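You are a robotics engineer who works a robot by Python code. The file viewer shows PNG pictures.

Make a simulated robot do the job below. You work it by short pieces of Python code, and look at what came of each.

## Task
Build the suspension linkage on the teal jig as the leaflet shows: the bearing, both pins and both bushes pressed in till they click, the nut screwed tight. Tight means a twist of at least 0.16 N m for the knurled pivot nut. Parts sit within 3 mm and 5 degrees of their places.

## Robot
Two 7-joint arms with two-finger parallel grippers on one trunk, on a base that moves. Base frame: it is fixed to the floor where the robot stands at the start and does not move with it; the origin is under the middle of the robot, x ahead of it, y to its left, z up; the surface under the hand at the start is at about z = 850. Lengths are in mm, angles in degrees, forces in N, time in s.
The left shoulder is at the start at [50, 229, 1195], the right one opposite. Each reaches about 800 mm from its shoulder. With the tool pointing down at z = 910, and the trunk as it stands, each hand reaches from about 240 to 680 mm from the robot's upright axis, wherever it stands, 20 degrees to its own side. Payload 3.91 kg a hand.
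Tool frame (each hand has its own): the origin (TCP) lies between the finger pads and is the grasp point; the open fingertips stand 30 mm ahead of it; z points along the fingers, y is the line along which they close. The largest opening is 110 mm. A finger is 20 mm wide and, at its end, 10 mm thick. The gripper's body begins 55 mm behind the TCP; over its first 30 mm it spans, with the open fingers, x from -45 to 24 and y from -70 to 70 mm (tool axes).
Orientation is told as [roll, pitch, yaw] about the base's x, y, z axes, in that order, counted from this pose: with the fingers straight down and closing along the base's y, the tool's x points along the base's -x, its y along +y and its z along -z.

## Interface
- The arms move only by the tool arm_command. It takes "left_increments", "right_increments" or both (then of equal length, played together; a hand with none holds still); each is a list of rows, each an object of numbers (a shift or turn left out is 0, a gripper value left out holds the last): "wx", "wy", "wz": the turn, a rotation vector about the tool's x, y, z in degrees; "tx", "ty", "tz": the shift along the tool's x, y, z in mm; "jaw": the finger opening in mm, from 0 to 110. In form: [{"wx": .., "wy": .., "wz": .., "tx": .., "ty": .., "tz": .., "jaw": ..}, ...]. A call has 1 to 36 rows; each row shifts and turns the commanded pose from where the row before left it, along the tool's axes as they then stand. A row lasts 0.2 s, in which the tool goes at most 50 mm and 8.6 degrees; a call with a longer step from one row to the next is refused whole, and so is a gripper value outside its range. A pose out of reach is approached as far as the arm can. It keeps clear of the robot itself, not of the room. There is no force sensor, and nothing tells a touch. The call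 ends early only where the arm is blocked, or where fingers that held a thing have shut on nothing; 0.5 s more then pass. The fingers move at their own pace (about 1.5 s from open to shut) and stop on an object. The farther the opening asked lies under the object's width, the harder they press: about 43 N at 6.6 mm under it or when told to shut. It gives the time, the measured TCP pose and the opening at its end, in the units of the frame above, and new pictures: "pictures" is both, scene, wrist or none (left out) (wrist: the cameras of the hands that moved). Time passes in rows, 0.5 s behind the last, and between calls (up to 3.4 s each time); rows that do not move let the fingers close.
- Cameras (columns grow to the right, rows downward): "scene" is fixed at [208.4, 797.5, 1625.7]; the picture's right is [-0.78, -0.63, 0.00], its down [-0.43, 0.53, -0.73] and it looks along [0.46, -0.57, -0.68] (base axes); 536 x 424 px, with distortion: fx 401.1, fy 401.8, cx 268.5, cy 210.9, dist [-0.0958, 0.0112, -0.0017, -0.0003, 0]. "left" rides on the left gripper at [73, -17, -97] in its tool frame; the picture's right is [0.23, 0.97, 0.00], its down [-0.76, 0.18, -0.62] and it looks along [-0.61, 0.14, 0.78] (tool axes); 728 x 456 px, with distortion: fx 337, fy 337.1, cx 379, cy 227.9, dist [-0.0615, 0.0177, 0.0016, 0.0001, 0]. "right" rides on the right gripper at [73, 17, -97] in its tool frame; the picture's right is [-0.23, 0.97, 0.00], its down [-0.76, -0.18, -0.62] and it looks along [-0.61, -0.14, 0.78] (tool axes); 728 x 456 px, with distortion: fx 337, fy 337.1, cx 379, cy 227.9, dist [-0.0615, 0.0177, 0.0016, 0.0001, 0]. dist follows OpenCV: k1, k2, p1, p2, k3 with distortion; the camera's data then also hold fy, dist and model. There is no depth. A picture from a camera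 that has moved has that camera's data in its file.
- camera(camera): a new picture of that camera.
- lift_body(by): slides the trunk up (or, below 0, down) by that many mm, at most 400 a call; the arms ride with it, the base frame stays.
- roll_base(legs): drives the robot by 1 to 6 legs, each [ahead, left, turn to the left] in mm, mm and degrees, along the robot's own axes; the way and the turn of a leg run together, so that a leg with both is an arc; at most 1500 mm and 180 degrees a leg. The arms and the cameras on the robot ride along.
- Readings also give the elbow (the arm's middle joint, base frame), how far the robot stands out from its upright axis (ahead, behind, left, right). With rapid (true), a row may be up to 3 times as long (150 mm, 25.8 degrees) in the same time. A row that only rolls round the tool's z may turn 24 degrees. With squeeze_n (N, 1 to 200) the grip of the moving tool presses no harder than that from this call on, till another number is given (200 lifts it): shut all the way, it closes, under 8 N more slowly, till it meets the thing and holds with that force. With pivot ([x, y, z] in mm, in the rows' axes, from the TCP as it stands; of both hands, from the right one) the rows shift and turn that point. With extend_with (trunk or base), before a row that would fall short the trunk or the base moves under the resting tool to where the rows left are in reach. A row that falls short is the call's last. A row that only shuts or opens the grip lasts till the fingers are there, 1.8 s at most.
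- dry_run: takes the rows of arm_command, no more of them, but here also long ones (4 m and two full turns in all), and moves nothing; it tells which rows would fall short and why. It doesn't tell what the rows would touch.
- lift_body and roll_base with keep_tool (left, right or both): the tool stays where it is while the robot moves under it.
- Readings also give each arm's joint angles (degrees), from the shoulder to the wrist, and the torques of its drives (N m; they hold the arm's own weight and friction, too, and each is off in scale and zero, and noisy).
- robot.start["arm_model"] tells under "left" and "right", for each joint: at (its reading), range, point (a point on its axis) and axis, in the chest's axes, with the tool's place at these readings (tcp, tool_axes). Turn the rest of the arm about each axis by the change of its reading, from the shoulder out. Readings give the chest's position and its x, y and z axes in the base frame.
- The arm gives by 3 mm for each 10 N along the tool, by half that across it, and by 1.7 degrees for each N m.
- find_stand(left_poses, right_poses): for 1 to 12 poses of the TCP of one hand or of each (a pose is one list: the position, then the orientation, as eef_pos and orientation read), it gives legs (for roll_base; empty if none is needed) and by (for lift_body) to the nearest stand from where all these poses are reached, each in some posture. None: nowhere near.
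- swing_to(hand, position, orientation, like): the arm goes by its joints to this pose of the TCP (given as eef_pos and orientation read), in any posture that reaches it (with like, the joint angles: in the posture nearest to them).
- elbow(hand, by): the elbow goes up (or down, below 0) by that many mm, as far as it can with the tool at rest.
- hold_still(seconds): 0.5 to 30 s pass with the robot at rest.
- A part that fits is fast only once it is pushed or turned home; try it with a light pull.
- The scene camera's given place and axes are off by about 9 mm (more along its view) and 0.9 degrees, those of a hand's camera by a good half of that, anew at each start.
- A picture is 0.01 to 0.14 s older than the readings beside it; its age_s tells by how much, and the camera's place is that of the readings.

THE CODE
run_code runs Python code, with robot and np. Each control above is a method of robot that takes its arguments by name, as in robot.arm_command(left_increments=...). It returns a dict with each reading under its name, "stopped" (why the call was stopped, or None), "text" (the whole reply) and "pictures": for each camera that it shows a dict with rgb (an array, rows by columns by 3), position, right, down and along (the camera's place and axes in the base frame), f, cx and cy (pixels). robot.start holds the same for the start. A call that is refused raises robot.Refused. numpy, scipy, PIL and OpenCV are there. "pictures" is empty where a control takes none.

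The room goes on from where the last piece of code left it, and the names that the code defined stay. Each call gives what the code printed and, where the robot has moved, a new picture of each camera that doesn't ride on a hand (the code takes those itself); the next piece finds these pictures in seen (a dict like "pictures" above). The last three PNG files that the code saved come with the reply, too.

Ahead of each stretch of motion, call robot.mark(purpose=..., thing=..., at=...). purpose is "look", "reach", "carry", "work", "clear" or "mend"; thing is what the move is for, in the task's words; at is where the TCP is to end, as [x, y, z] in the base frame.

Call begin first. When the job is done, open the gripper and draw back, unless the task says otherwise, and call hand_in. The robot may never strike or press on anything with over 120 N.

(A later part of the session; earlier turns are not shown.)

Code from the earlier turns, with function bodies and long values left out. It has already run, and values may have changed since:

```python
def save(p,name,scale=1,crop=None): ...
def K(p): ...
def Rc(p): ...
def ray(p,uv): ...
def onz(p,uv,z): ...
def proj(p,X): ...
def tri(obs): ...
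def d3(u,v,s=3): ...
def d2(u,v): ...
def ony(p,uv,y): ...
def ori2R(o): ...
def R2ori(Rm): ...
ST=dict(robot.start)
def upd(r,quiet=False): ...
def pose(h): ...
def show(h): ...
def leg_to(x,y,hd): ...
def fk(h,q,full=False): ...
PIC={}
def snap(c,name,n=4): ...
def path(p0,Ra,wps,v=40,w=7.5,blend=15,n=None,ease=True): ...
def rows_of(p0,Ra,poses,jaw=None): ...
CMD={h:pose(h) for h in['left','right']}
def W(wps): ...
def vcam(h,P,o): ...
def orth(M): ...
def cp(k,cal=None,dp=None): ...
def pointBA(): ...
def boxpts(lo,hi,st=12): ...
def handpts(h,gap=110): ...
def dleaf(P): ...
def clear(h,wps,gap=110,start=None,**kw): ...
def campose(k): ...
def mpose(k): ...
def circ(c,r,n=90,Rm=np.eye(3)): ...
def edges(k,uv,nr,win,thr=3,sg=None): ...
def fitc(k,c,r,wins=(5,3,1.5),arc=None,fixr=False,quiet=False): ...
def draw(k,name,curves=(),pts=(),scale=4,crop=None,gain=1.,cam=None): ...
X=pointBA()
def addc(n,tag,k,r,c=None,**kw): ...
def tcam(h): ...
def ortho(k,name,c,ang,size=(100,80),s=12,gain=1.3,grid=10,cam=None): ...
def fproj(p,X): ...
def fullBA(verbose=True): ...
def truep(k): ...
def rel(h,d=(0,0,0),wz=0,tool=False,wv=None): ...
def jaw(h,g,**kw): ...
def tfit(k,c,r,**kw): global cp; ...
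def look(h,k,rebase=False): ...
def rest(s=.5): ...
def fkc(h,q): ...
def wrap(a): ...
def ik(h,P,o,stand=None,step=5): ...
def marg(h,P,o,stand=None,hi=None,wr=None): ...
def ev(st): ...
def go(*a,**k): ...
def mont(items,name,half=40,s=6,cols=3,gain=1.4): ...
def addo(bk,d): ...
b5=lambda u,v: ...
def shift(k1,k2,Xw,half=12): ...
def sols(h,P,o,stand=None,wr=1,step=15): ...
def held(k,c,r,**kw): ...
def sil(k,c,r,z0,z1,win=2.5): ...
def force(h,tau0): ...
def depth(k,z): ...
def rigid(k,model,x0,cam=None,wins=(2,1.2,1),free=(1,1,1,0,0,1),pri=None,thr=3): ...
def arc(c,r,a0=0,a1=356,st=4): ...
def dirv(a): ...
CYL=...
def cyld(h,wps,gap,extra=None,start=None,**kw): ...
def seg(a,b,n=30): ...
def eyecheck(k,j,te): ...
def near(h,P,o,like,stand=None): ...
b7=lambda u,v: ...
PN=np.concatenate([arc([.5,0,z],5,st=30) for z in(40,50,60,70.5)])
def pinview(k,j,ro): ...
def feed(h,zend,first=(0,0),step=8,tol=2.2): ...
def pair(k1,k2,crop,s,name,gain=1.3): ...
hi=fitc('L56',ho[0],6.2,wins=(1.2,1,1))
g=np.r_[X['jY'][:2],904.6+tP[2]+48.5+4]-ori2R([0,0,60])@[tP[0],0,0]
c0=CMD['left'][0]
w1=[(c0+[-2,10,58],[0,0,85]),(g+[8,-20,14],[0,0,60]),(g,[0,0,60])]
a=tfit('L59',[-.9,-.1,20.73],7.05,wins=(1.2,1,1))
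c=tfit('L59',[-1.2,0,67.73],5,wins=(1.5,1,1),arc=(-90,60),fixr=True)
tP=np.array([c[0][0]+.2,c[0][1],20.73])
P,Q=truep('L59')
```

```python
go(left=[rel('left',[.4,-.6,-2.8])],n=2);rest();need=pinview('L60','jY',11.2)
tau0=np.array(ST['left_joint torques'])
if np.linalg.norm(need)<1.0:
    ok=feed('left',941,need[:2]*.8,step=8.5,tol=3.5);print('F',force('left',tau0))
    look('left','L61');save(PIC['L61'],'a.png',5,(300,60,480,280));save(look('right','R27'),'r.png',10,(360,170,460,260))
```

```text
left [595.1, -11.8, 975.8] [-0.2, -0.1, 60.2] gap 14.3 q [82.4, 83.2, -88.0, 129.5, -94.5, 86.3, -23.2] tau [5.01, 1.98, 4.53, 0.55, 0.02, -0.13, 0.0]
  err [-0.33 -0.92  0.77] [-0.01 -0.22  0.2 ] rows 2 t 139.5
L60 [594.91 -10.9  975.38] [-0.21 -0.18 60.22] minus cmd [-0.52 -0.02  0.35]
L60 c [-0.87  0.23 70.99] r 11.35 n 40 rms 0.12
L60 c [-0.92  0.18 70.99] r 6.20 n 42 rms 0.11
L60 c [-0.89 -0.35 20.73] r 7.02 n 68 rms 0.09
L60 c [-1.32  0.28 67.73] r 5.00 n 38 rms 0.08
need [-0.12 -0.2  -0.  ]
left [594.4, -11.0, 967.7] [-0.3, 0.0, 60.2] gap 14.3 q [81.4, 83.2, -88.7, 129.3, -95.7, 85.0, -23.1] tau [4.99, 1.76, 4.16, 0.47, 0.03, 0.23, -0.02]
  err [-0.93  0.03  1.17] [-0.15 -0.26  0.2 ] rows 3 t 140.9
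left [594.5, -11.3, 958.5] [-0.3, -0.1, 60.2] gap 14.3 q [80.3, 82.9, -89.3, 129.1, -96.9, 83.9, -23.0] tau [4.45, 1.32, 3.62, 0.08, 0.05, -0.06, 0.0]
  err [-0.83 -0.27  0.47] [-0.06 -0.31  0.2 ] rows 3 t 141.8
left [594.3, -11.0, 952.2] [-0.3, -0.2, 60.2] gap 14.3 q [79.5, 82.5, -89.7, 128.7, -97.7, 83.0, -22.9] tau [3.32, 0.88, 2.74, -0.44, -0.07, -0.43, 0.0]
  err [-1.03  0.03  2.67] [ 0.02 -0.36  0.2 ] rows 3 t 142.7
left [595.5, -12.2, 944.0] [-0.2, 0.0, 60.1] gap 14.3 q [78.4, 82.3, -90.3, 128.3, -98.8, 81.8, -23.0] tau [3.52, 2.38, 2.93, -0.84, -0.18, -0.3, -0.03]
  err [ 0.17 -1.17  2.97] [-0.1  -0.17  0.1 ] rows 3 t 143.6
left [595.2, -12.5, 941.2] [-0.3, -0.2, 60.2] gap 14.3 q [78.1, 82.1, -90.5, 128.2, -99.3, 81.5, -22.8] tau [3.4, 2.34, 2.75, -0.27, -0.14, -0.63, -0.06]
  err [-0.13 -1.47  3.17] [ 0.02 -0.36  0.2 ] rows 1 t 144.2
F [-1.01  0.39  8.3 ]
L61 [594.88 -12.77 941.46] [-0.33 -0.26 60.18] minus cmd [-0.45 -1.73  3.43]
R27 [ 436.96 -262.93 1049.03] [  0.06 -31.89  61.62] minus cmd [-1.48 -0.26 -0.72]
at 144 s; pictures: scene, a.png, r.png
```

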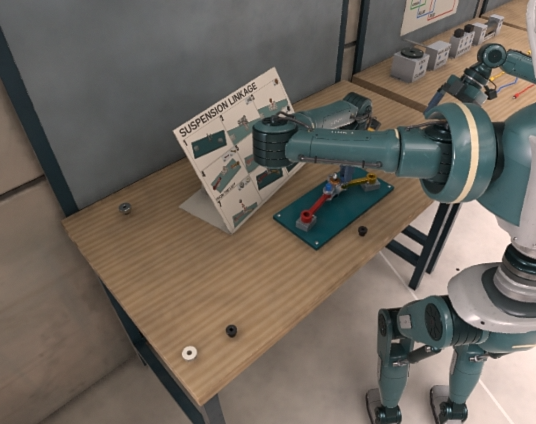

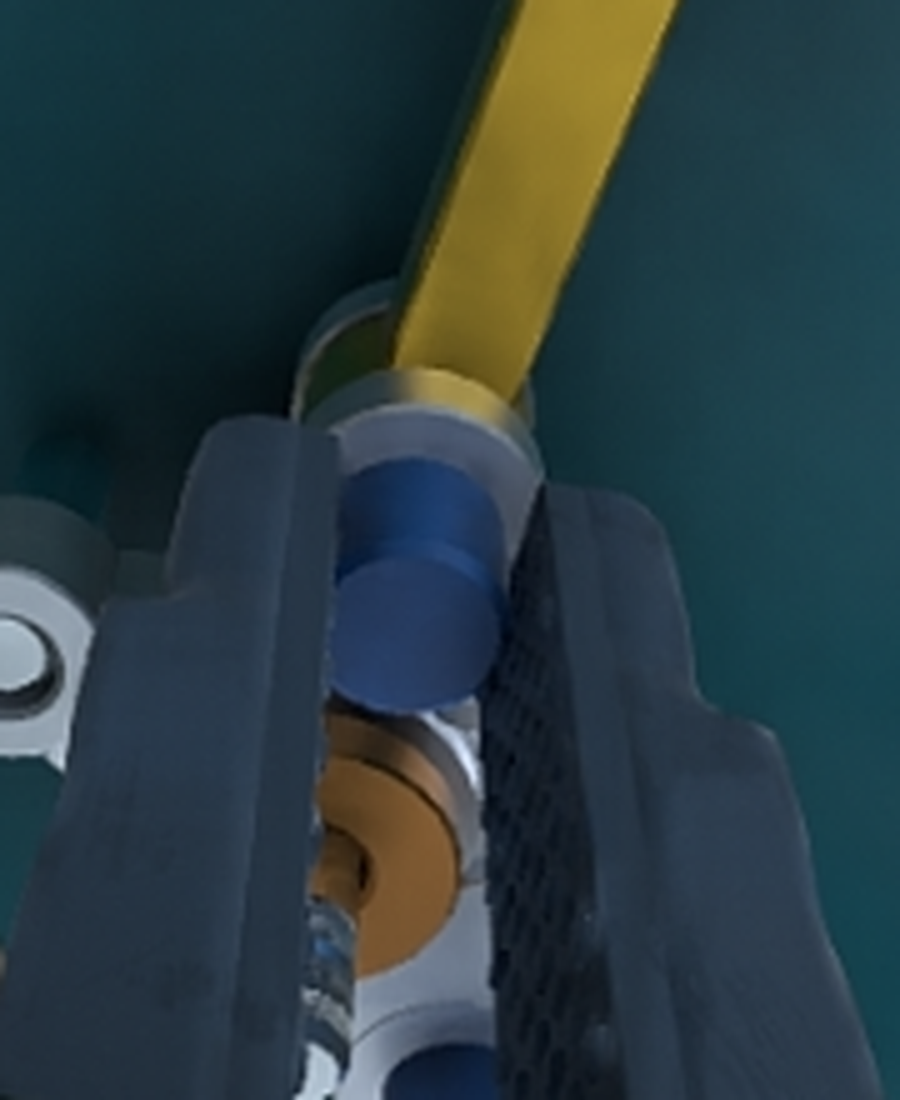

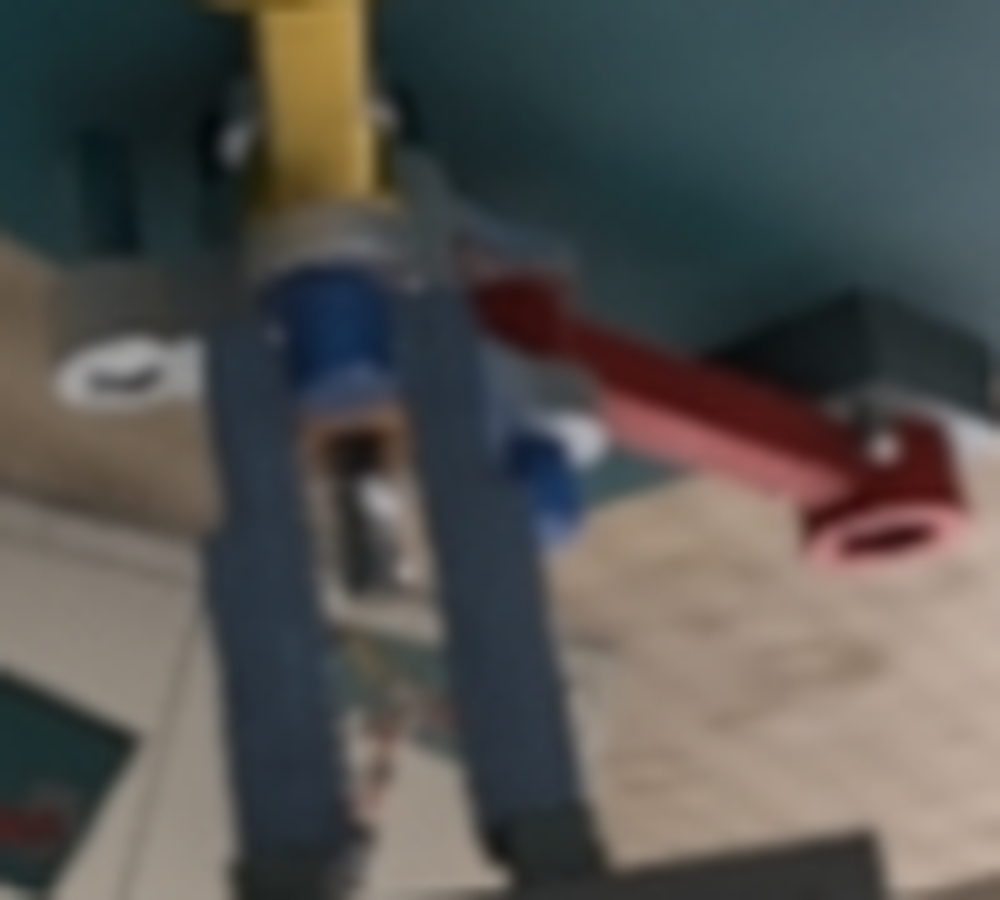

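```python
robot.mark(purpose='work',thing='pin',at=[595,-10.5,938])
go(left=[rel('left',[0,0,-10])],v=3,ease=False);print('F',force('left',tau0));look('left','L62');look('right','R28')
go(left=[rel('left',[0,0,13.5])],v=4);print('F',force('left',tau0));look('left','L63');look('right','R29')
pair('L62','L63',(280,60,460,290),4,'a.png');pair('R28','R29',(360,170,460,260),7,'r.png')
for k in['L61','L62','L63']:
    tfit(k,[-.9,-.1,34.73],8,wins=(2.5,1,1),arc=(-60,50),fixr=True);tfit(k,[-.6,-.1,34.73],11.15,wins=(2.5,1.5,1),arc=(-40,60),fixr=True);tfit(k,[-.9,-.1,20.73],7.05,wins=(2,1,1))
```

```text
left [593.9, -12.7, 939.4] [-0.7, 0.1, 60.2] gap 14.4 q [77.5, 82.2, -90.6, 128.2, -99.9, 80.7, -22.7] tau [-0.68, 1.06, -0.57, -1.03, -0.12, -0.67, -0.05]
  err [-1.43 -1.67 11.37] [-0.44 -0.56  0.2 ] rows 4 t 145.3
F [-0.97  2.78 23.8 ]
L62 [594.65 -12.88 939.61] [-0.71  0.04 60.21] minus cmd [-0.68 -1.85 11.58]
R28 [ 436.46 -262.79 1050.17] [ -0.03 -31.83  61.67] minus cmd [-1.98 -0.13  0.42]
left [596.0, -11.4, 941.1] [-0.2, 0.1, 60.2] gap 14.3 q [77.7, 82.6, -90.1, 128.4, -99.2, 81.1, -23.1] tau [6.15, 3.09, 5.09, 0.93, -0.08, 0.45, -0.02]
  err [ 0.67 -0.37 -0.43] [-0.19 -0.12  0.2 ] rows 5 t 146.5
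F [ 0.85 -3.33 -4.87]
L63 [595.17 -11.52 941.04] [-0.19  0.11 60.22] minus cmd [-0.15 -0.48 -0.49]
R29 [ 438.19 -263.32 1049.38] [  0.1  -31.79  61.61] minus cmd [-0.25 -0.65 -0.36]
L61 c [-0.8  -0.19 34.73] r 8.00 n 27 rms 0.06
L61 c [ 0.05 -0.15 34.73] r 11.15 n 23 rms 0.08
L61 c [-1.11 -0.42 20.73] r 7.17 n 66 rms 0.08
L62 c [-1.09 -0.19 34.73] r 8.00 n 26 rms 0.06
L62 c [-0.57 -0.95 34.73] r 11.15 n 20 rms 0.14
L62 c [-0.88 -0.24 20.73] r 6.98 n 68 rms 0.09
L63 c [-1.09 -0.15 34.73] r 8.00 n 28 rms 0.06
L63 c [-0.69 -0.14 34.73] r 11.15 n 23 rms 0.08
L63 c [-1.38 -0.33 20.73] r 7.20 n 72 rms 0.09
at 147 s; pictures: scene, a.png, r.png
```

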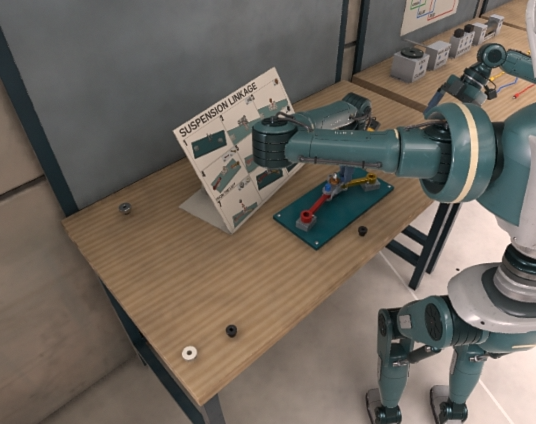

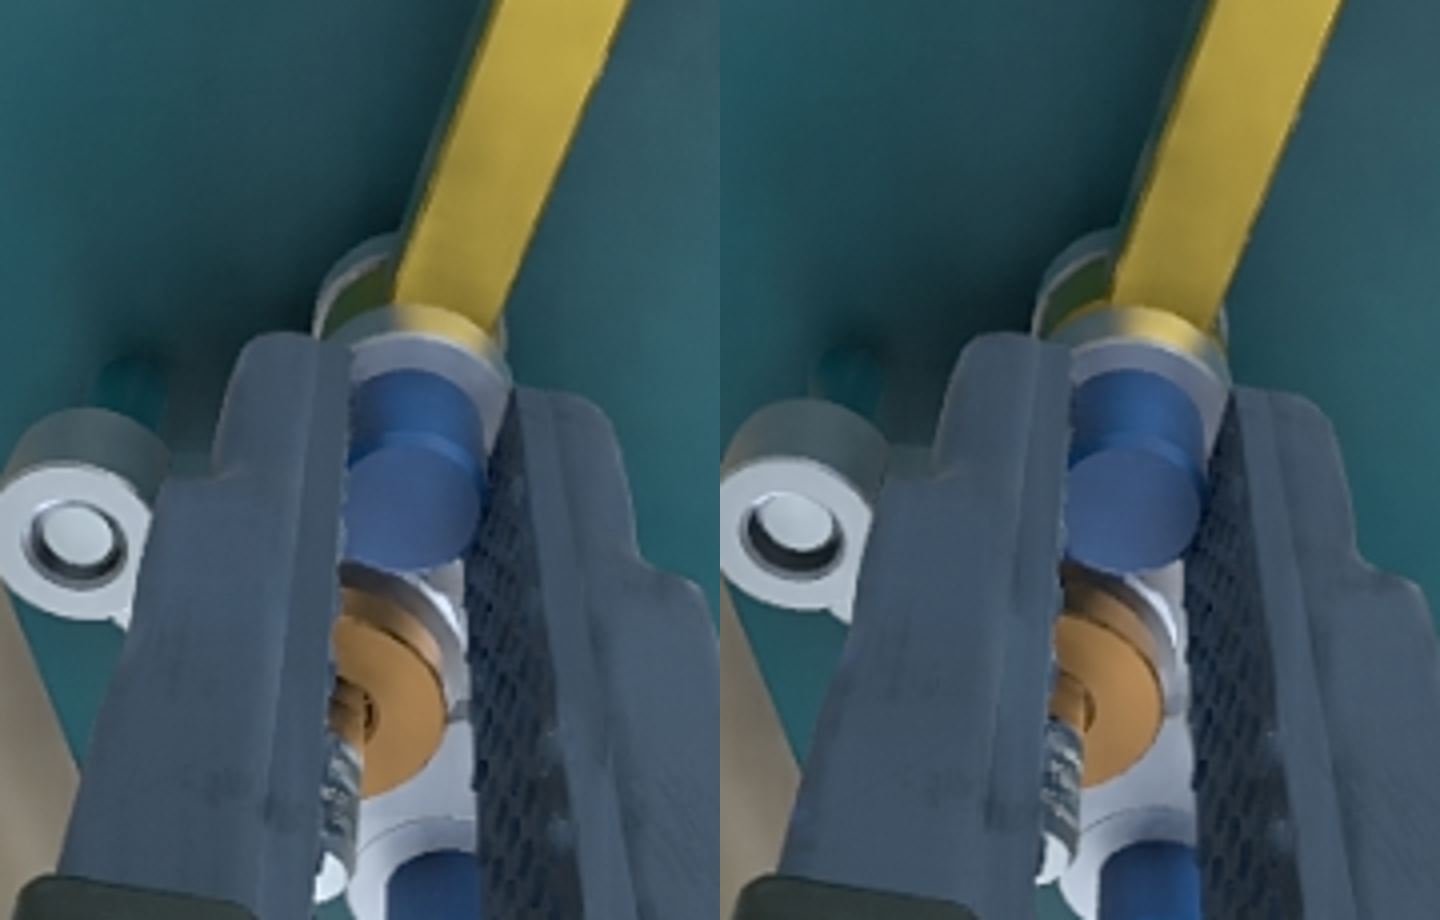

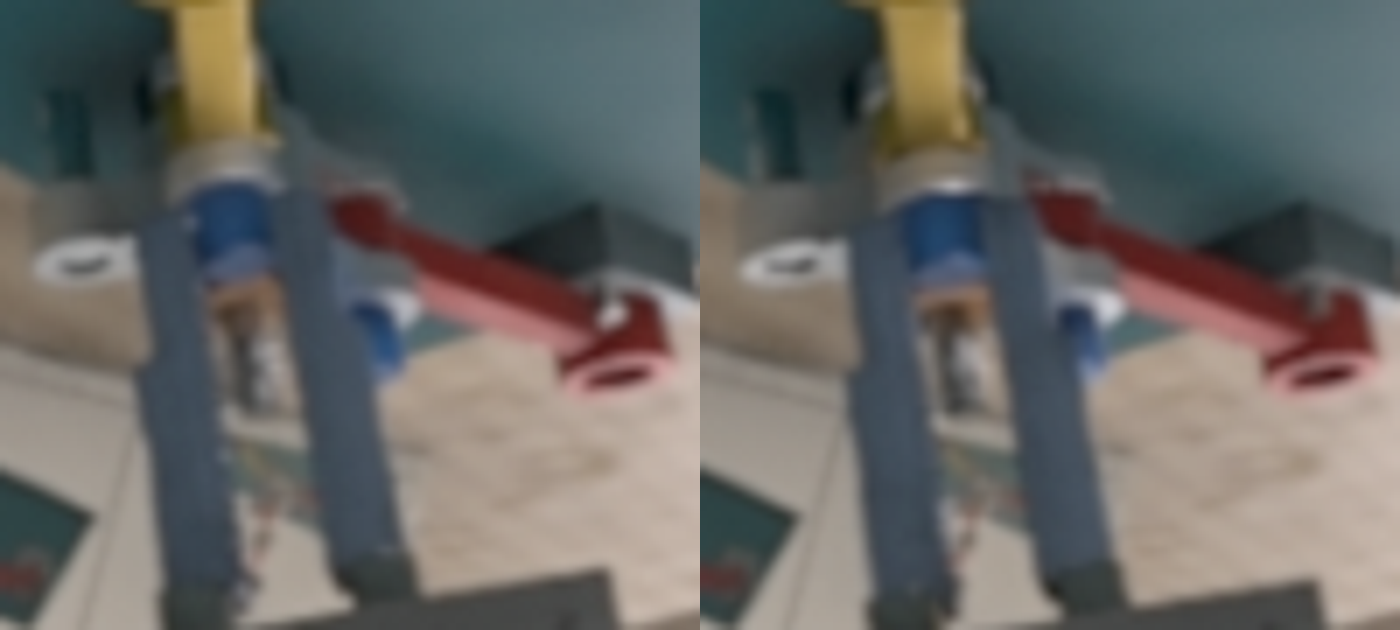

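```python
go(left=[rel('left',[0,0,3.5])],v=3);print('F',force('left',tau0));look('left','L64');look('right','R30')
pair('L63','L64',(280,60,460,290),4,'a.png');pair('R29','R30',(360,170,460,260),7,'r.png')
for k in['L64']:
    tfit(k,[-.9,-.1,34.73],8,wins=(2.5,1,1),arc=(-60,50),fixr=True);tfit(k,[-.6,-.1,34.73],11.15,wins=(2.5,1.5,1),arc=(-40,60),fixr=True);tfit(k,[-.9,-.1,20.73],7.05,wins=(2,1,1))
```

```text
left [595.2, -11.5, 944.6] [-0.1, 0.0, 60.2] gap 14.3 q [78.0, 82.5, -89.7, 128.3, -98.6, 81.9, -23.1] tau [6.86, 1.98, 5.55, 0.37, -0.13, 0.07, -0.09]
  err [-0.13 -0.47 -0.43] [-0.05 -0.09  0.2 ] rows 3 t 147.4
F [-0.26  0.44 -3.57]
L64 [595.42 -11.73 944.75] [-0.1  -0.01 60.19] minus cmd [ 0.09 -0.7  -0.28]
R30 [ 438.18 -263.11 1049.18] [  0.11 -31.79  61.61] minus cmd [-0.26 -0.45 -0.56]
L64 c [-1.07 -0.15 34.73] r 8.00 n 27 rms 0.06
L64 c [-0.71 -0.19 34.73] r 11.15 n 20 rms 0.07
L64 c [-1.42 -0.32 20.73] r 7.18 n 66 rms 0.10
at 147 s; pictures: scene, a.png, r.png
```

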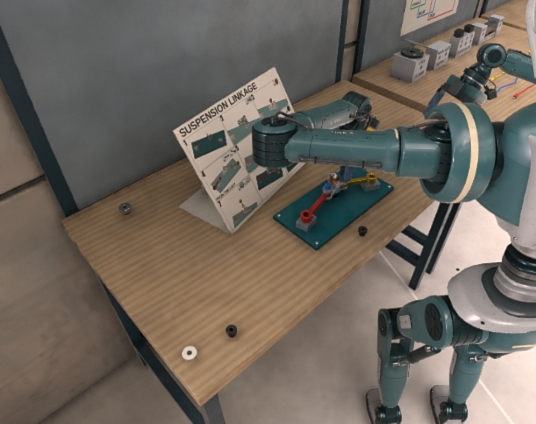

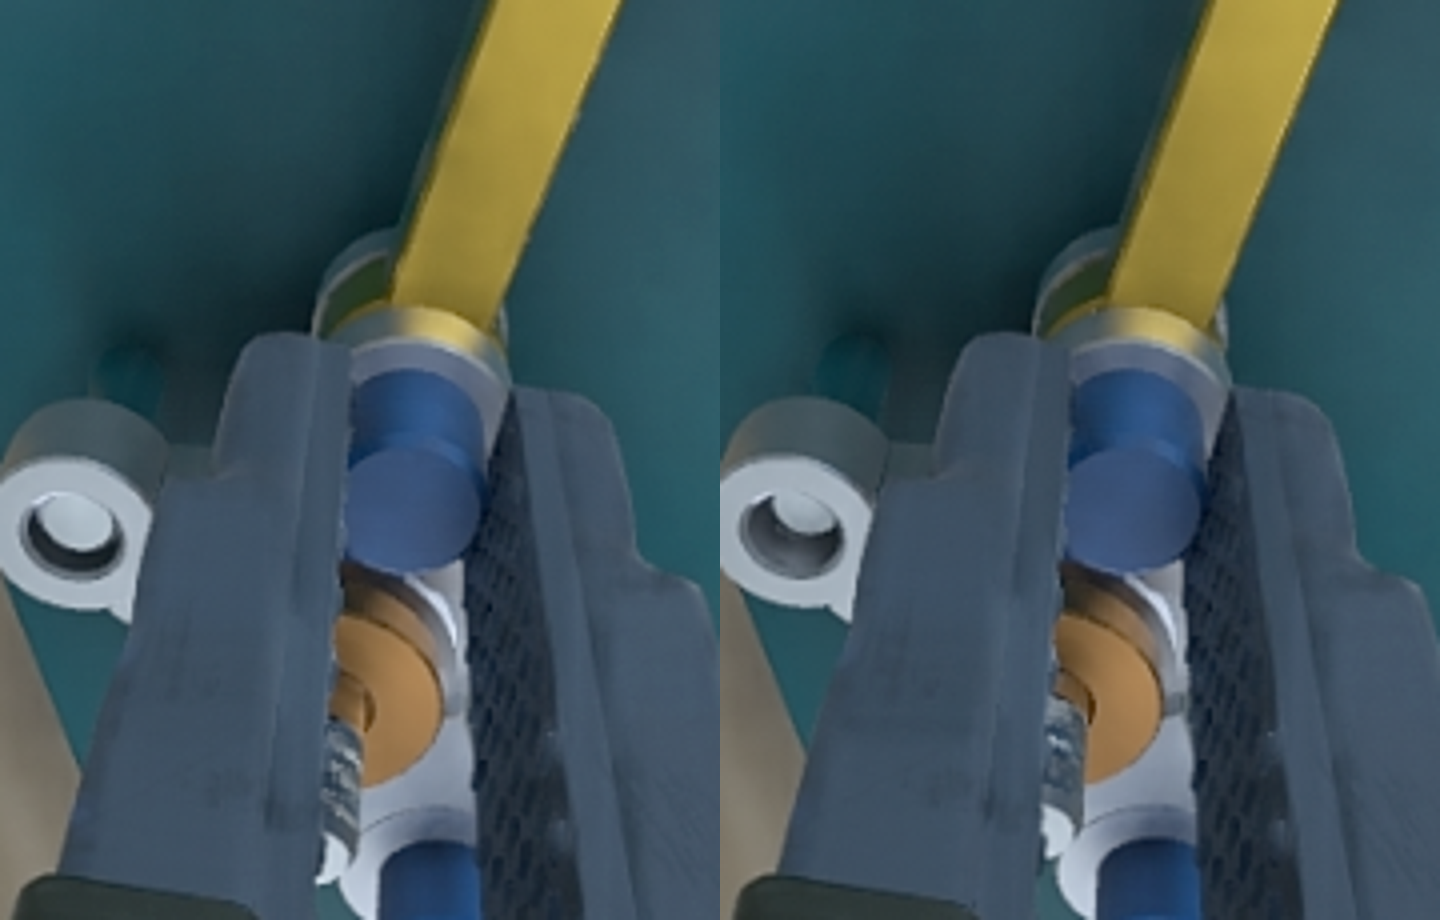

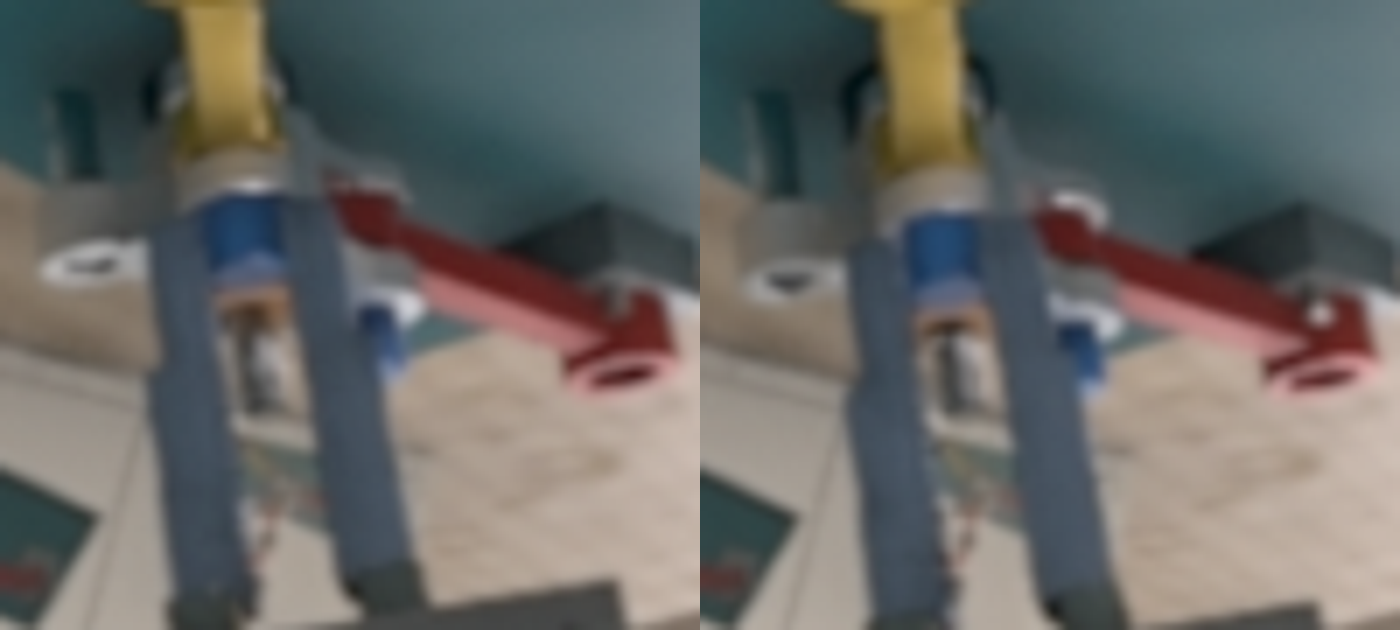

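```python
go(left=[rel('left',[0,0,-5.3])],v=3)
robot.mark(purpose='clear',thing='pin',at=[595,-10,980])
jaw('left',42);look('left','L65');save(PIC['L65'],'a.png',4,(260,60,500,300))
CYL['pin2']=(595,-10.5,8,919)
robot.mark(purpose='reach',thing='bush',at=[545.5,512.7,896])
w1=[([594,-12,985],[0,0,60]),([615,200,980],[0,0,105]),([585,400,945],[0,0,135]),([572,485,925],[0,0,140])]
cyld('left',w1,42,blend=8);clear('left',w1,42,blend=8);go(left=w1+[([545.5,512.7,895],[0,0,140])],dry=True,blend=8)
go(left=w1,blend=8);print(ST['left_elbow'])
look('left','L66');a=fitc('L66',X['bush2'],12.2,wins=(3,1.5,1));b=a[0]
draw('L66','l.png',curves=[circ(b,12.1),circ(b-[0,0,5],12.5),circ([b[0],b[1],850.5],8.5)],crop=(290,110,470,300),scale=6,gain=2)
```

```text
left [596.3, -12.7, 940.8] [-0.2, 0.0, 60.3] gap 14.3 q [77.4, 82.3, -90.0, 128.2, -99.4, 81.2, -22.9] tau [4.98, 2.04, 4.51, 0.92, -0.12, 0.01, 0.04]
  err [ 0.97 -1.67  1.07] [-0.1  -0.17  0.3 ] rows 4 t 148.3
left [596.3, -12.9, 940.7] [-0.2, 0.0, 60.3] gap 42.3 q [77.4, 82.2, -90.0, 128.2, -99.4, 81.3, -22.8] tau [5.46, 2.46, 4.49, 0.97, 0.05, -0.07, 0.01]
L65 [596.15 -13.12 940.8 ] [-0.24 -0.11 60.23] minus cmd [ 0.82 -2.08  1.07]
{'post': 15.4, 'hub': 8.4, 'R': 40.2, 'Y': 10.7, 'D': 10.7, 'bush1': 116.3, 'redB': 48.6, 'yelB': 60.3, 'pin1': 31.6, 'pin2': 12.5}
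leaflet 129 other hand 162 zmin 895.0
18 rows every row is in reach
left [572.4, 484.5, 924.9] [0.1, 0.2, 139.8] gap 42.3 q [55.1, 143.1, -114.7, 98.8, -59.5, 44.2, -53.9] tau [-5.47, 8.12, 2.92, -3.55, 0.09, -0.09, -0.04]
  err [ 0.4 -0.5 -0.1] [-0.21 -0.09 -0.2 ] rows 17 t 153.1
[365.1, 415.8, 1322.2]
L66 [571.96 483.86 924.49] [  0.12   0.16 139.84] minus cmd [-0.04 -1.14 -0.51]
L66 c [546.31 512.64 870.2 ] r 12.13 n 71 rms 0.12
at 153 s; pictures: scene, a.png, l.png
```

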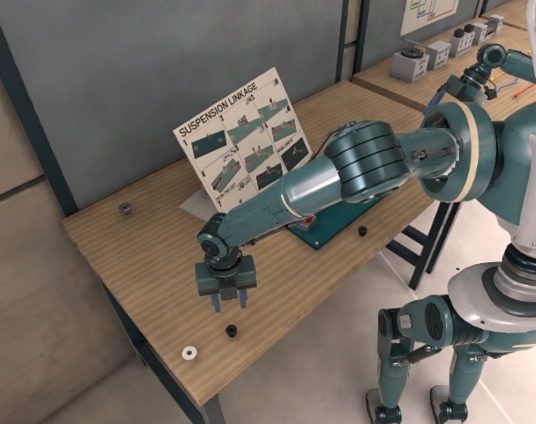

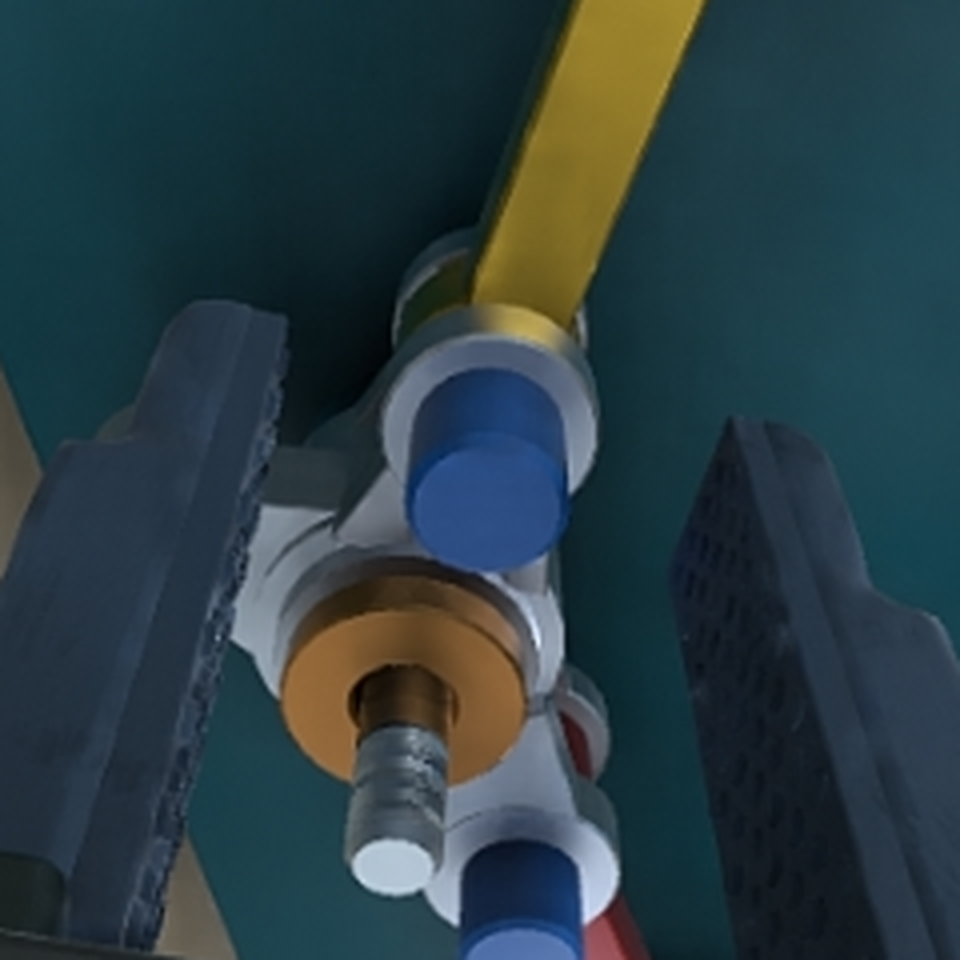

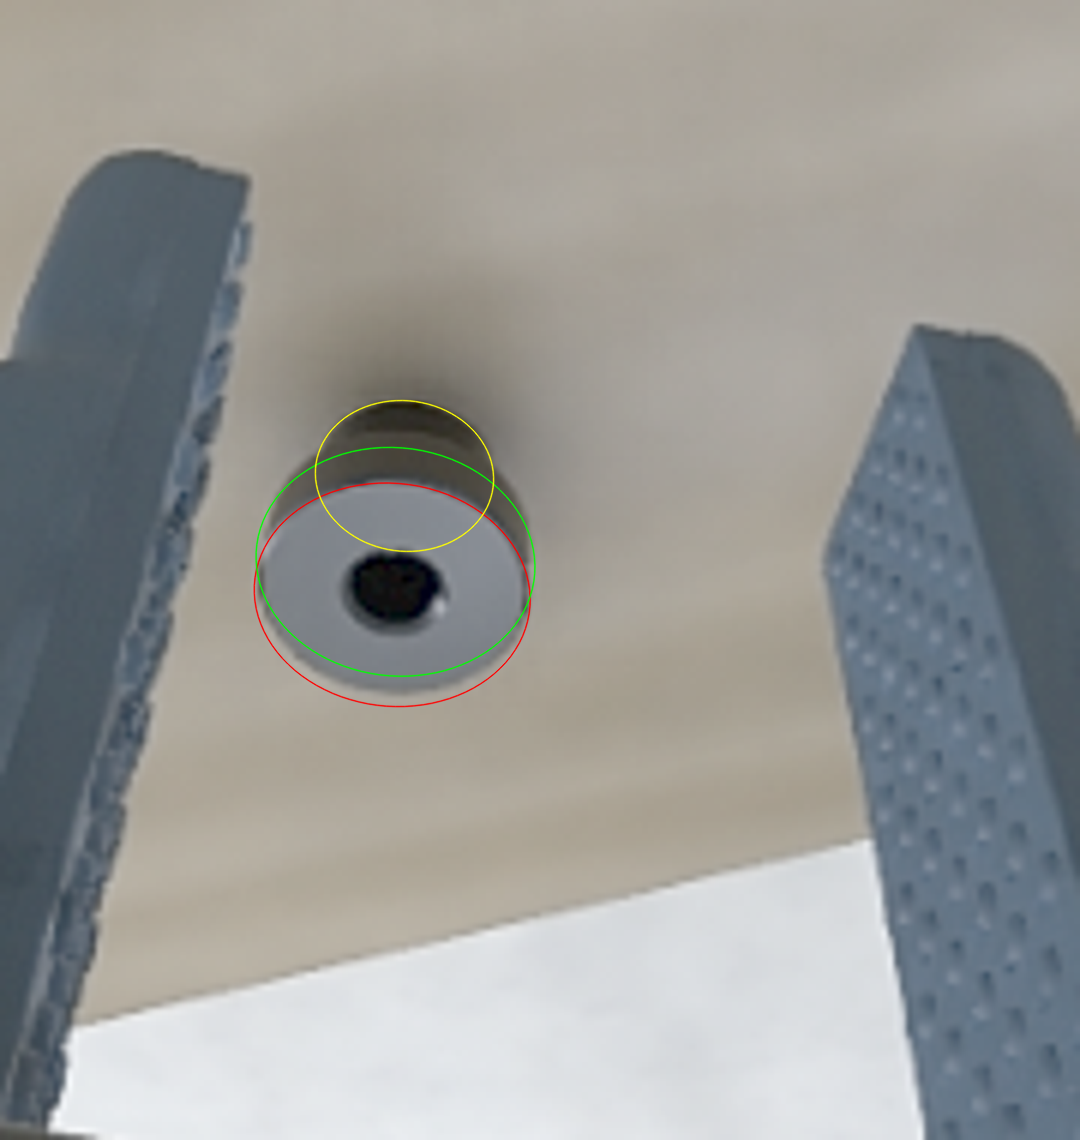

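```python
a=fitc('L66',b+[.5,-.5,0],11.5,wins=(1.5,1.2,1));b=a[0]
go(left=[([b[0]+2,b[1]-2,910],[0,0,140]),([b[0],b[1]+.5,895.8],[0,0,140])],v=20,blend=5);rest()
look('left','L67');P,Q=truep('L67');a=tfit('L67',Q.T@(b-P),11.5,wins=(2.5,1.5,1));a2=tfit('L67',a[0],4.7,wins=(1.5,1.2,1));c=a[0]
draw('L67','l.png',pts=[a[2],a2[2]],curves=[arc(c+[0,0,5.5],12),arc(c+[0,0,19.5],8.5)],crop=(300,100,460,240),scale=7,gain=2,cam=tcam('left'))
```

```text
L66 c [546.88 512.21 870.2 ] r 11.48 n 74 rms 0.13
left [546.3, 513.4, 895.6] [0.1, 0.3, 139.9] gap 42.3 q [56.4, 140.9, -123.5, 94.2, -53.1, 38.7, -63.3] tau [-6.64, 7.32, 2.65, -3.75, -0.02, -0.19, 0.02]
  err [-0.58  0.69 -0.2 ] [-0.27 -0.17 -0.1 ] rows 5 t 154.4
L67 [545.77 512.7  895.73] [  0.08   0.21 139.86] minus cmd [-1.1  -0.01 -0.07]
L67 c [-0.48 -0.16 25.55] r 11.69 n 42 rms 0.12
L67 c [-0.24 -0.29 25.55] r 4.46 n 60 rms 0.11
at 155 s; pictures: scene, l.png
```

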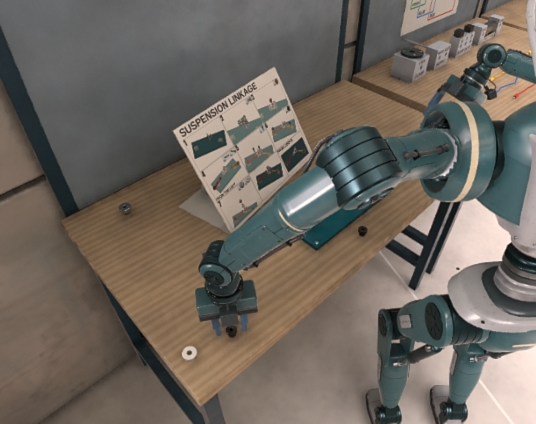

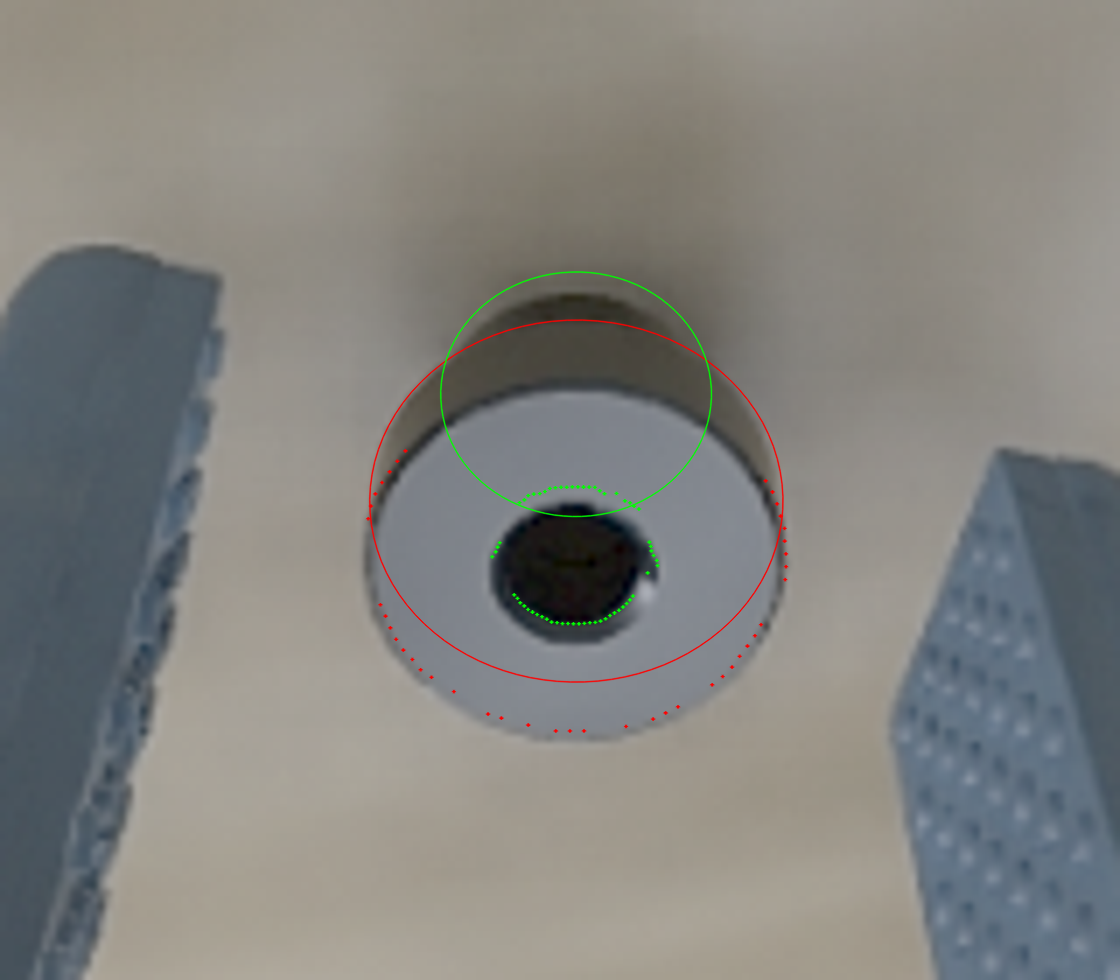

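```python
jaw('left',0);look('left','L68');P,Q=truep('L68');zt=P[2]-870.1
a2=tfit('L68',[-1.4,-.2,zt],4.7,wins=(1.2,1,1));a=tfit('L68',a2[0],11.5,wins=(1.2,1,1));tB=a2[0];tfit('L68',tB+[0,0,19],8.4,wins=(2,1,1),arc=(-50,25),fixr=True)
robot.mark(purpose='carry',thing='bush',at=[603,163,932])
X['eR']=np.array([603,162.8,901.]);g=X['eR']+[0,0,zt+20+5]-ori2R([0,0,140])@[tB[0],tB[1],0]
c0=CMD['left'][0];w1=[(c0+[2,-4,35],[0,0,140]),([610,330,962],[0,0,140]),(g+[2,12,12],[0,0,140]),(g,[0,0,140])]
go(left=w1+[(g-[0,0,35],[0,0,140])],dry=True,blend=8)
go(left=w1,blend=8);rest();print(ST['left_elbow'])
def bushview(k,j):
    look('left',k);P,Q=truep(k);t=Q.T@(X[j]-P)
    ho=tfit(k,t,14.6,wins=(3,1.5,1),arc=(-110,80));h=tfit(k,ho[0],9.7,wins=(1.2,1,1),arc=(-90,60),fixr=True);a=tfit(k,tB,4.7,wins=(1.2,1,1));a2=tfit(k,tB,11.5,wins=(1.2,1,1));tip=tfit(k,tB+[0,0,19],8.4,wins=(1.5,1,1),arc=(-50,25),fixr=True)
    draw(k,'a.png',pts=[ho[2],h[2],a[2],tip[2],a2[2]],crop=(325,80,445,220),scale=8,gain=1.7,cam=tcam('left'));d=ho[0]-tB;d[2]=0;print('need',Q@d);return Q@d
need=bushview('L69','eR')
```

```text
left [546.3, 513.3, 895.7] [0.1, 0.2, 139.9] gap 22.6 q [56.4, 140.8, -123.5, 94.3, -53.1, 38.6, -63.3] tau [-6.39, 8.04, 2.91, -3.56, 0.05, -0.03, -0.02]
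L68 [545.82 512.65 895.74] [  0.08   0.16 139.86] minus cmd [-1.06 -0.06 -0.06]
L68 c [-1.55 -0.39 25.64] r 4.70 n 89 rms 0.05
L68 c [-1.65 -0.38 25.64] r 11.53 n 76 rms 0.10
L68 c [-1.6  -0.46 44.64] r 8.40 n 19 rms 0.07
13 rows every row is in reach
left [604.6, 159.7, 952.5] [0.1, 0.2, 139.9] gap 22.6 q [-5.6, 139.7, -50.9, 134.6, -65.8, 21.0, 15.0] tau [2.46, 10.75, 1.43, -1.36, -0.03, -0.17, 0.02]
  err [ 0.66 -1.8   0.86] [-0.21 -0.09 -0.1 ] rows 12 t 158.6
[523.8, 246.5, 1418.3]
L69 [603.42 159.84 952.21] [  0.08   0.14 139.9 ] minus cmd [-0.51 -1.66  0.57]
L69 c [-2.59 -1.62 51.21] r 14.82 n 32 rms 0.09
L69 c [-2.3  -1.81 51.21] r 9.70 n 33 rms 0.12
L69 c [-1.58 -0.39 25.64] r 4.71 n 89 rms 0.04
L69 c [-1.45 -0.4  25.64] r 11.37 n 83 rms 0.09
L69 c [-1.65 -0.64 44.64] r 8.40 n 18 rms 0.09
need [-0.01  1.61 -0.  ]
at 159 s; pictures: scene, a.png
```

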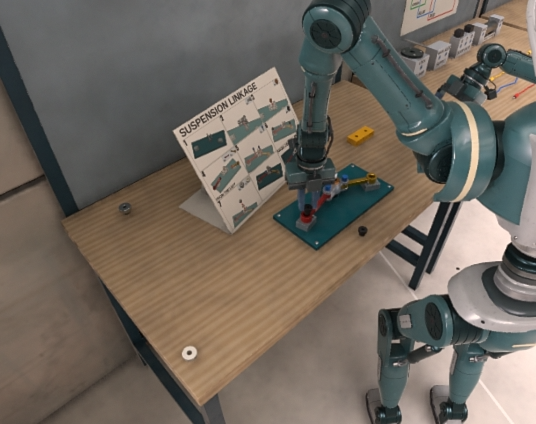

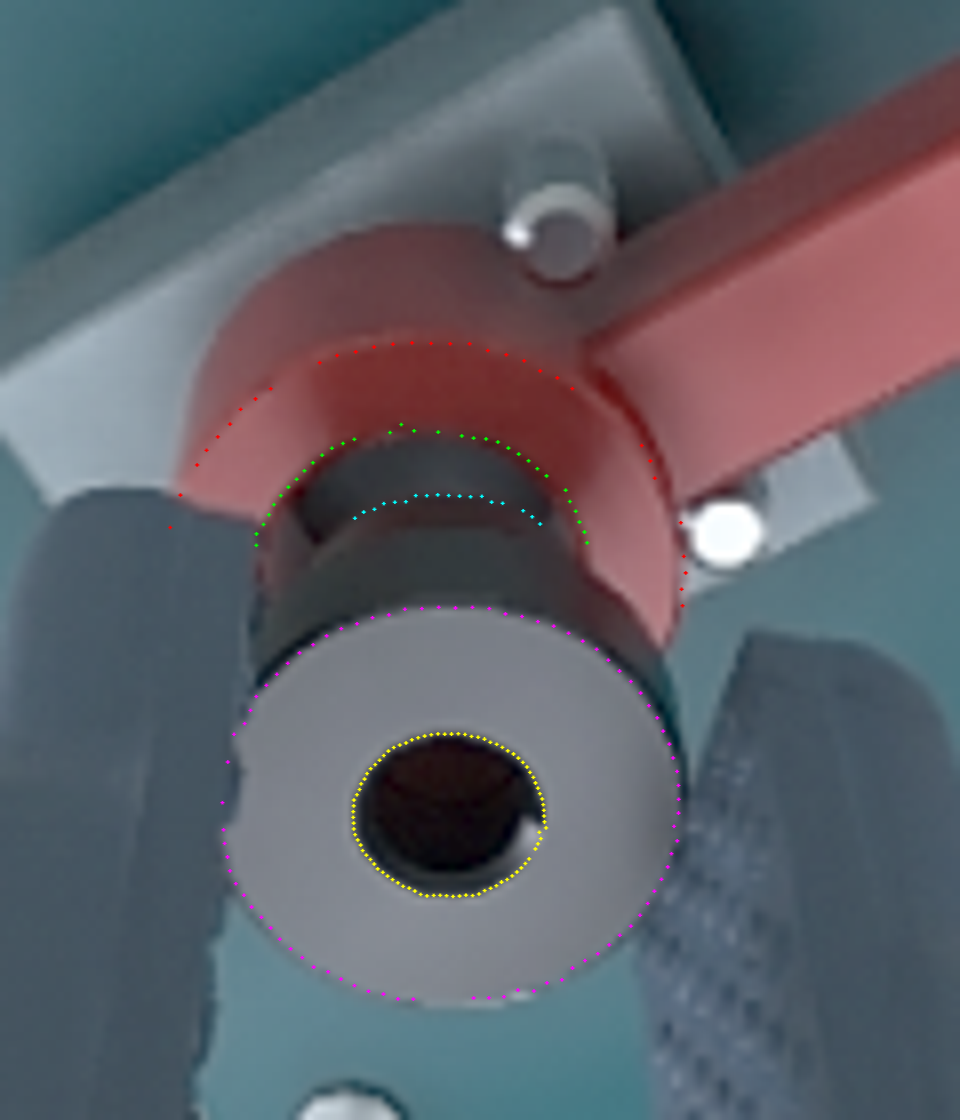

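```python
go(left=[rel('left',[.05,1.35,-4])],n=2);rest();need=bushview('L70','eR')
tau0=np.array(ST['left_joint torques'])
if np.linalg.norm(need)<1.0:
    ok=feed('left',936,need[:2]*.8,step=6.5,tol=3);print('F',force('left',tau0))
    bushview('L71','eR');save(look('right','R31'),'r.png',12,(410,185,490,260))
```

```text
left [604.0, 162.2, 947.8] [0.1, 0.2, 139.9] gap 22.6 q [-3.9, 137.9, -51.8, 134.5, -70.2, 22.3, 18.2] tau [2.41, 9.89, 2.02, -2.12, -0.02, -0.19, 0.01]
  err [ 0.01 -0.65  0.16] [-0.21 -0.09 -0.1 ] rows 2 t 159.8
L70 [603.91 161.5  947.71] [  0.11   0.19 139.89] minus cmd [-0.08 -1.35  0.06]
L70 c [-0.46 -0.47 46.7 ] r 14.16 n 33 rms 0.08
L70 c [-0.89 -0.39 46.7 ] r 9.70 n 36 rms 0.09
L70 c [-1.58 -0.39 25.64] r 4.70 n 89 rms 0.04
L70 c [-1.45 -0.41 25.64] r 11.37 n 82 rms 0.09
L70 c [-1.58 -0.58 44.64] r 8.40 n 19 rms 0.10
need [ 0.89 -0.64  0.  ]
at 160 s; pictures: scene, a.png
```

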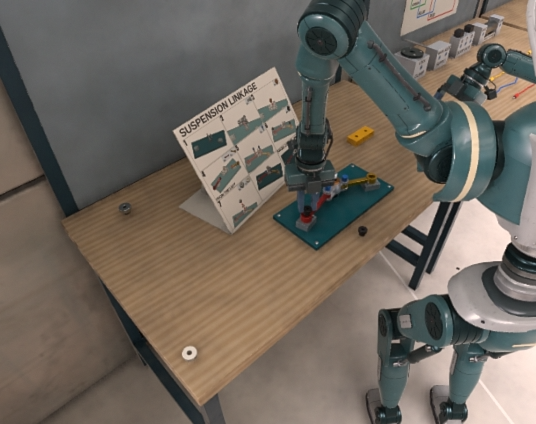

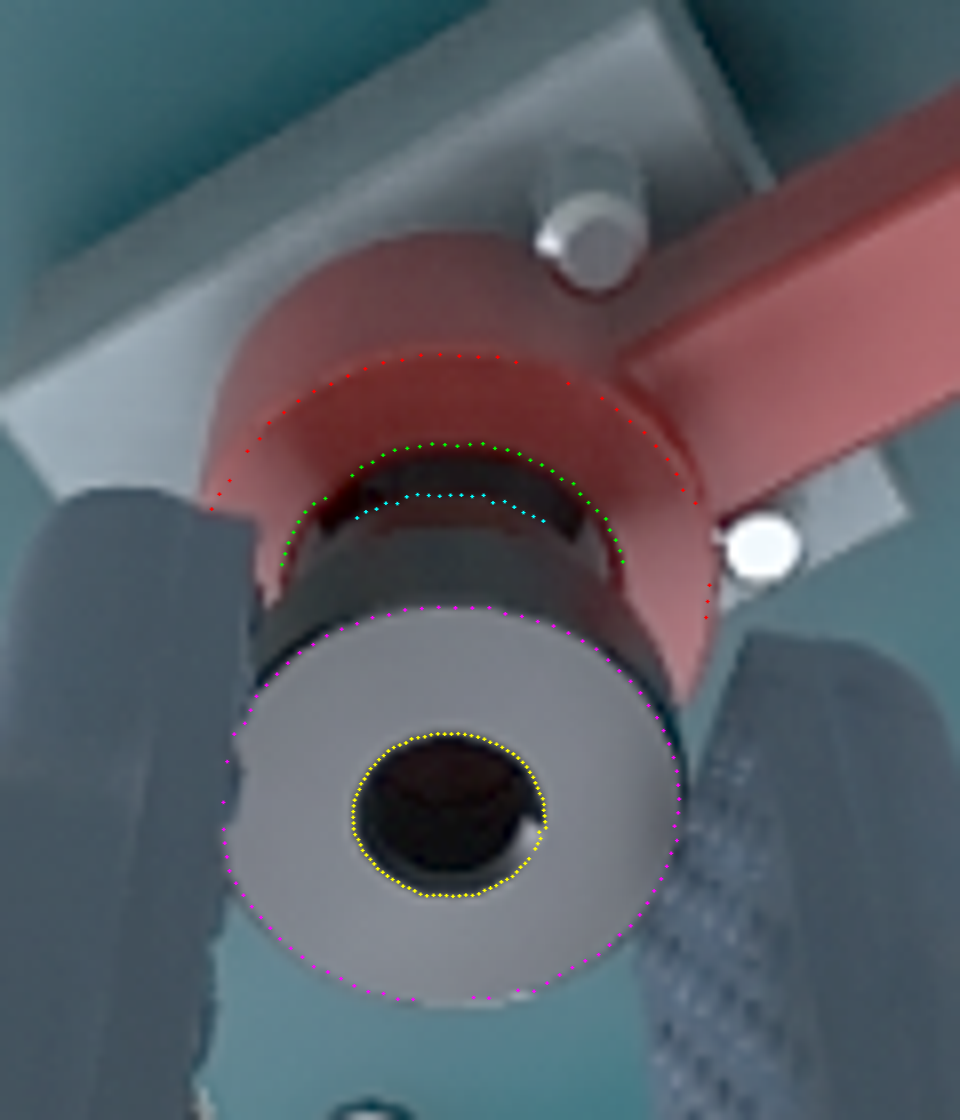

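```python
ok=feed('left',935,(.45,-.4),step=6.5,tol=3.5);print('F',force('left',tau0))
if pose('left')[0][2]<940:
    robot.mark(purpose='work',thing='bush',at=[603,163,932.6])
    go(left=[rel('left',[0,0,922.5-CMD['left'][0][2]])],v=3,ease=False);print('F',force('left',tau0))
bushview('L71','eR');save(look('right','R31'),'r.png',12,(410,185,490,260))
```

```text
left [604.2, 160.9, 941.1] [0.0, 0.2, 139.9] gap 22.6 q [-6.5, 137.2, -51.1, 134.0, -71.9, 20.6, 20.2] tau [2.88, 10.63, 1.82, -1.85, 0.01, -0.15, 0.0]
  err [-0.24 -1.55 -0.04] [-0.13 -0.15 -0.1 ] rows 2 t 161.0
left [604.9, 160.6, 935.2] [0.1, 0.3, 139.9] gap 22.6 q [-8.1, 136.8, -50.6, 133.8, -73.2, 19.4, 21.5] tau [2.7, 9.76, 1.66, -1.68, -0.01, -0.18, 0.01]
  err [ 0.46 -1.85  0.16] [-0.27 -0.17 -0.1 ] rows 2 t 161.7
F [-0.57  1.15  4.62]
left [604.8, 161.4, 933.9] [-0.5, 0.3, 139.8] gap 22.6 q [-10.3, 137.0, -49.9, 133.6, -75.1, 17.9, 23.8] tau [-0.59, 1.72, 0.76, 1.49, 0.19, -0.99, 0.04]
  err [ 0.36 -1.05 11.4 ] [ 0.19 -0.55 -0.2 ] rows 5 t 163.0
F [ 1.86  6.82 34.9 ]
L71 [604.51 161.   933.51] [ -0.56   0.31 139.75] minus cmd [ 0.07 -1.45 11.01]
L71 c [-2.66 -0.38 32.5 ] r 15.15 n 34 rms 0.11
L71 c [-2.87 -0.22 32.5 ] r 9.70 n 17 rms 0.15
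L71 c [-1.41 -0.51 25.64] r 4.51 n 64 rms 0.12
L71 c [-1.86 -0.49 25.64] r 11.72 n 40 rms 0.11
L71 c [-1.19 -0.18 44.64] r 8.40 n 15 rms 0.15
need [-0.85  0.71 -0.01]
R31 [ 435.98 -263.63 1049.27] [ -0.08 -31.87  61.62] minus cmd [-2.46 -0.97 -0.47]
at 163 s; pictures: scene, a.png, r.png
```

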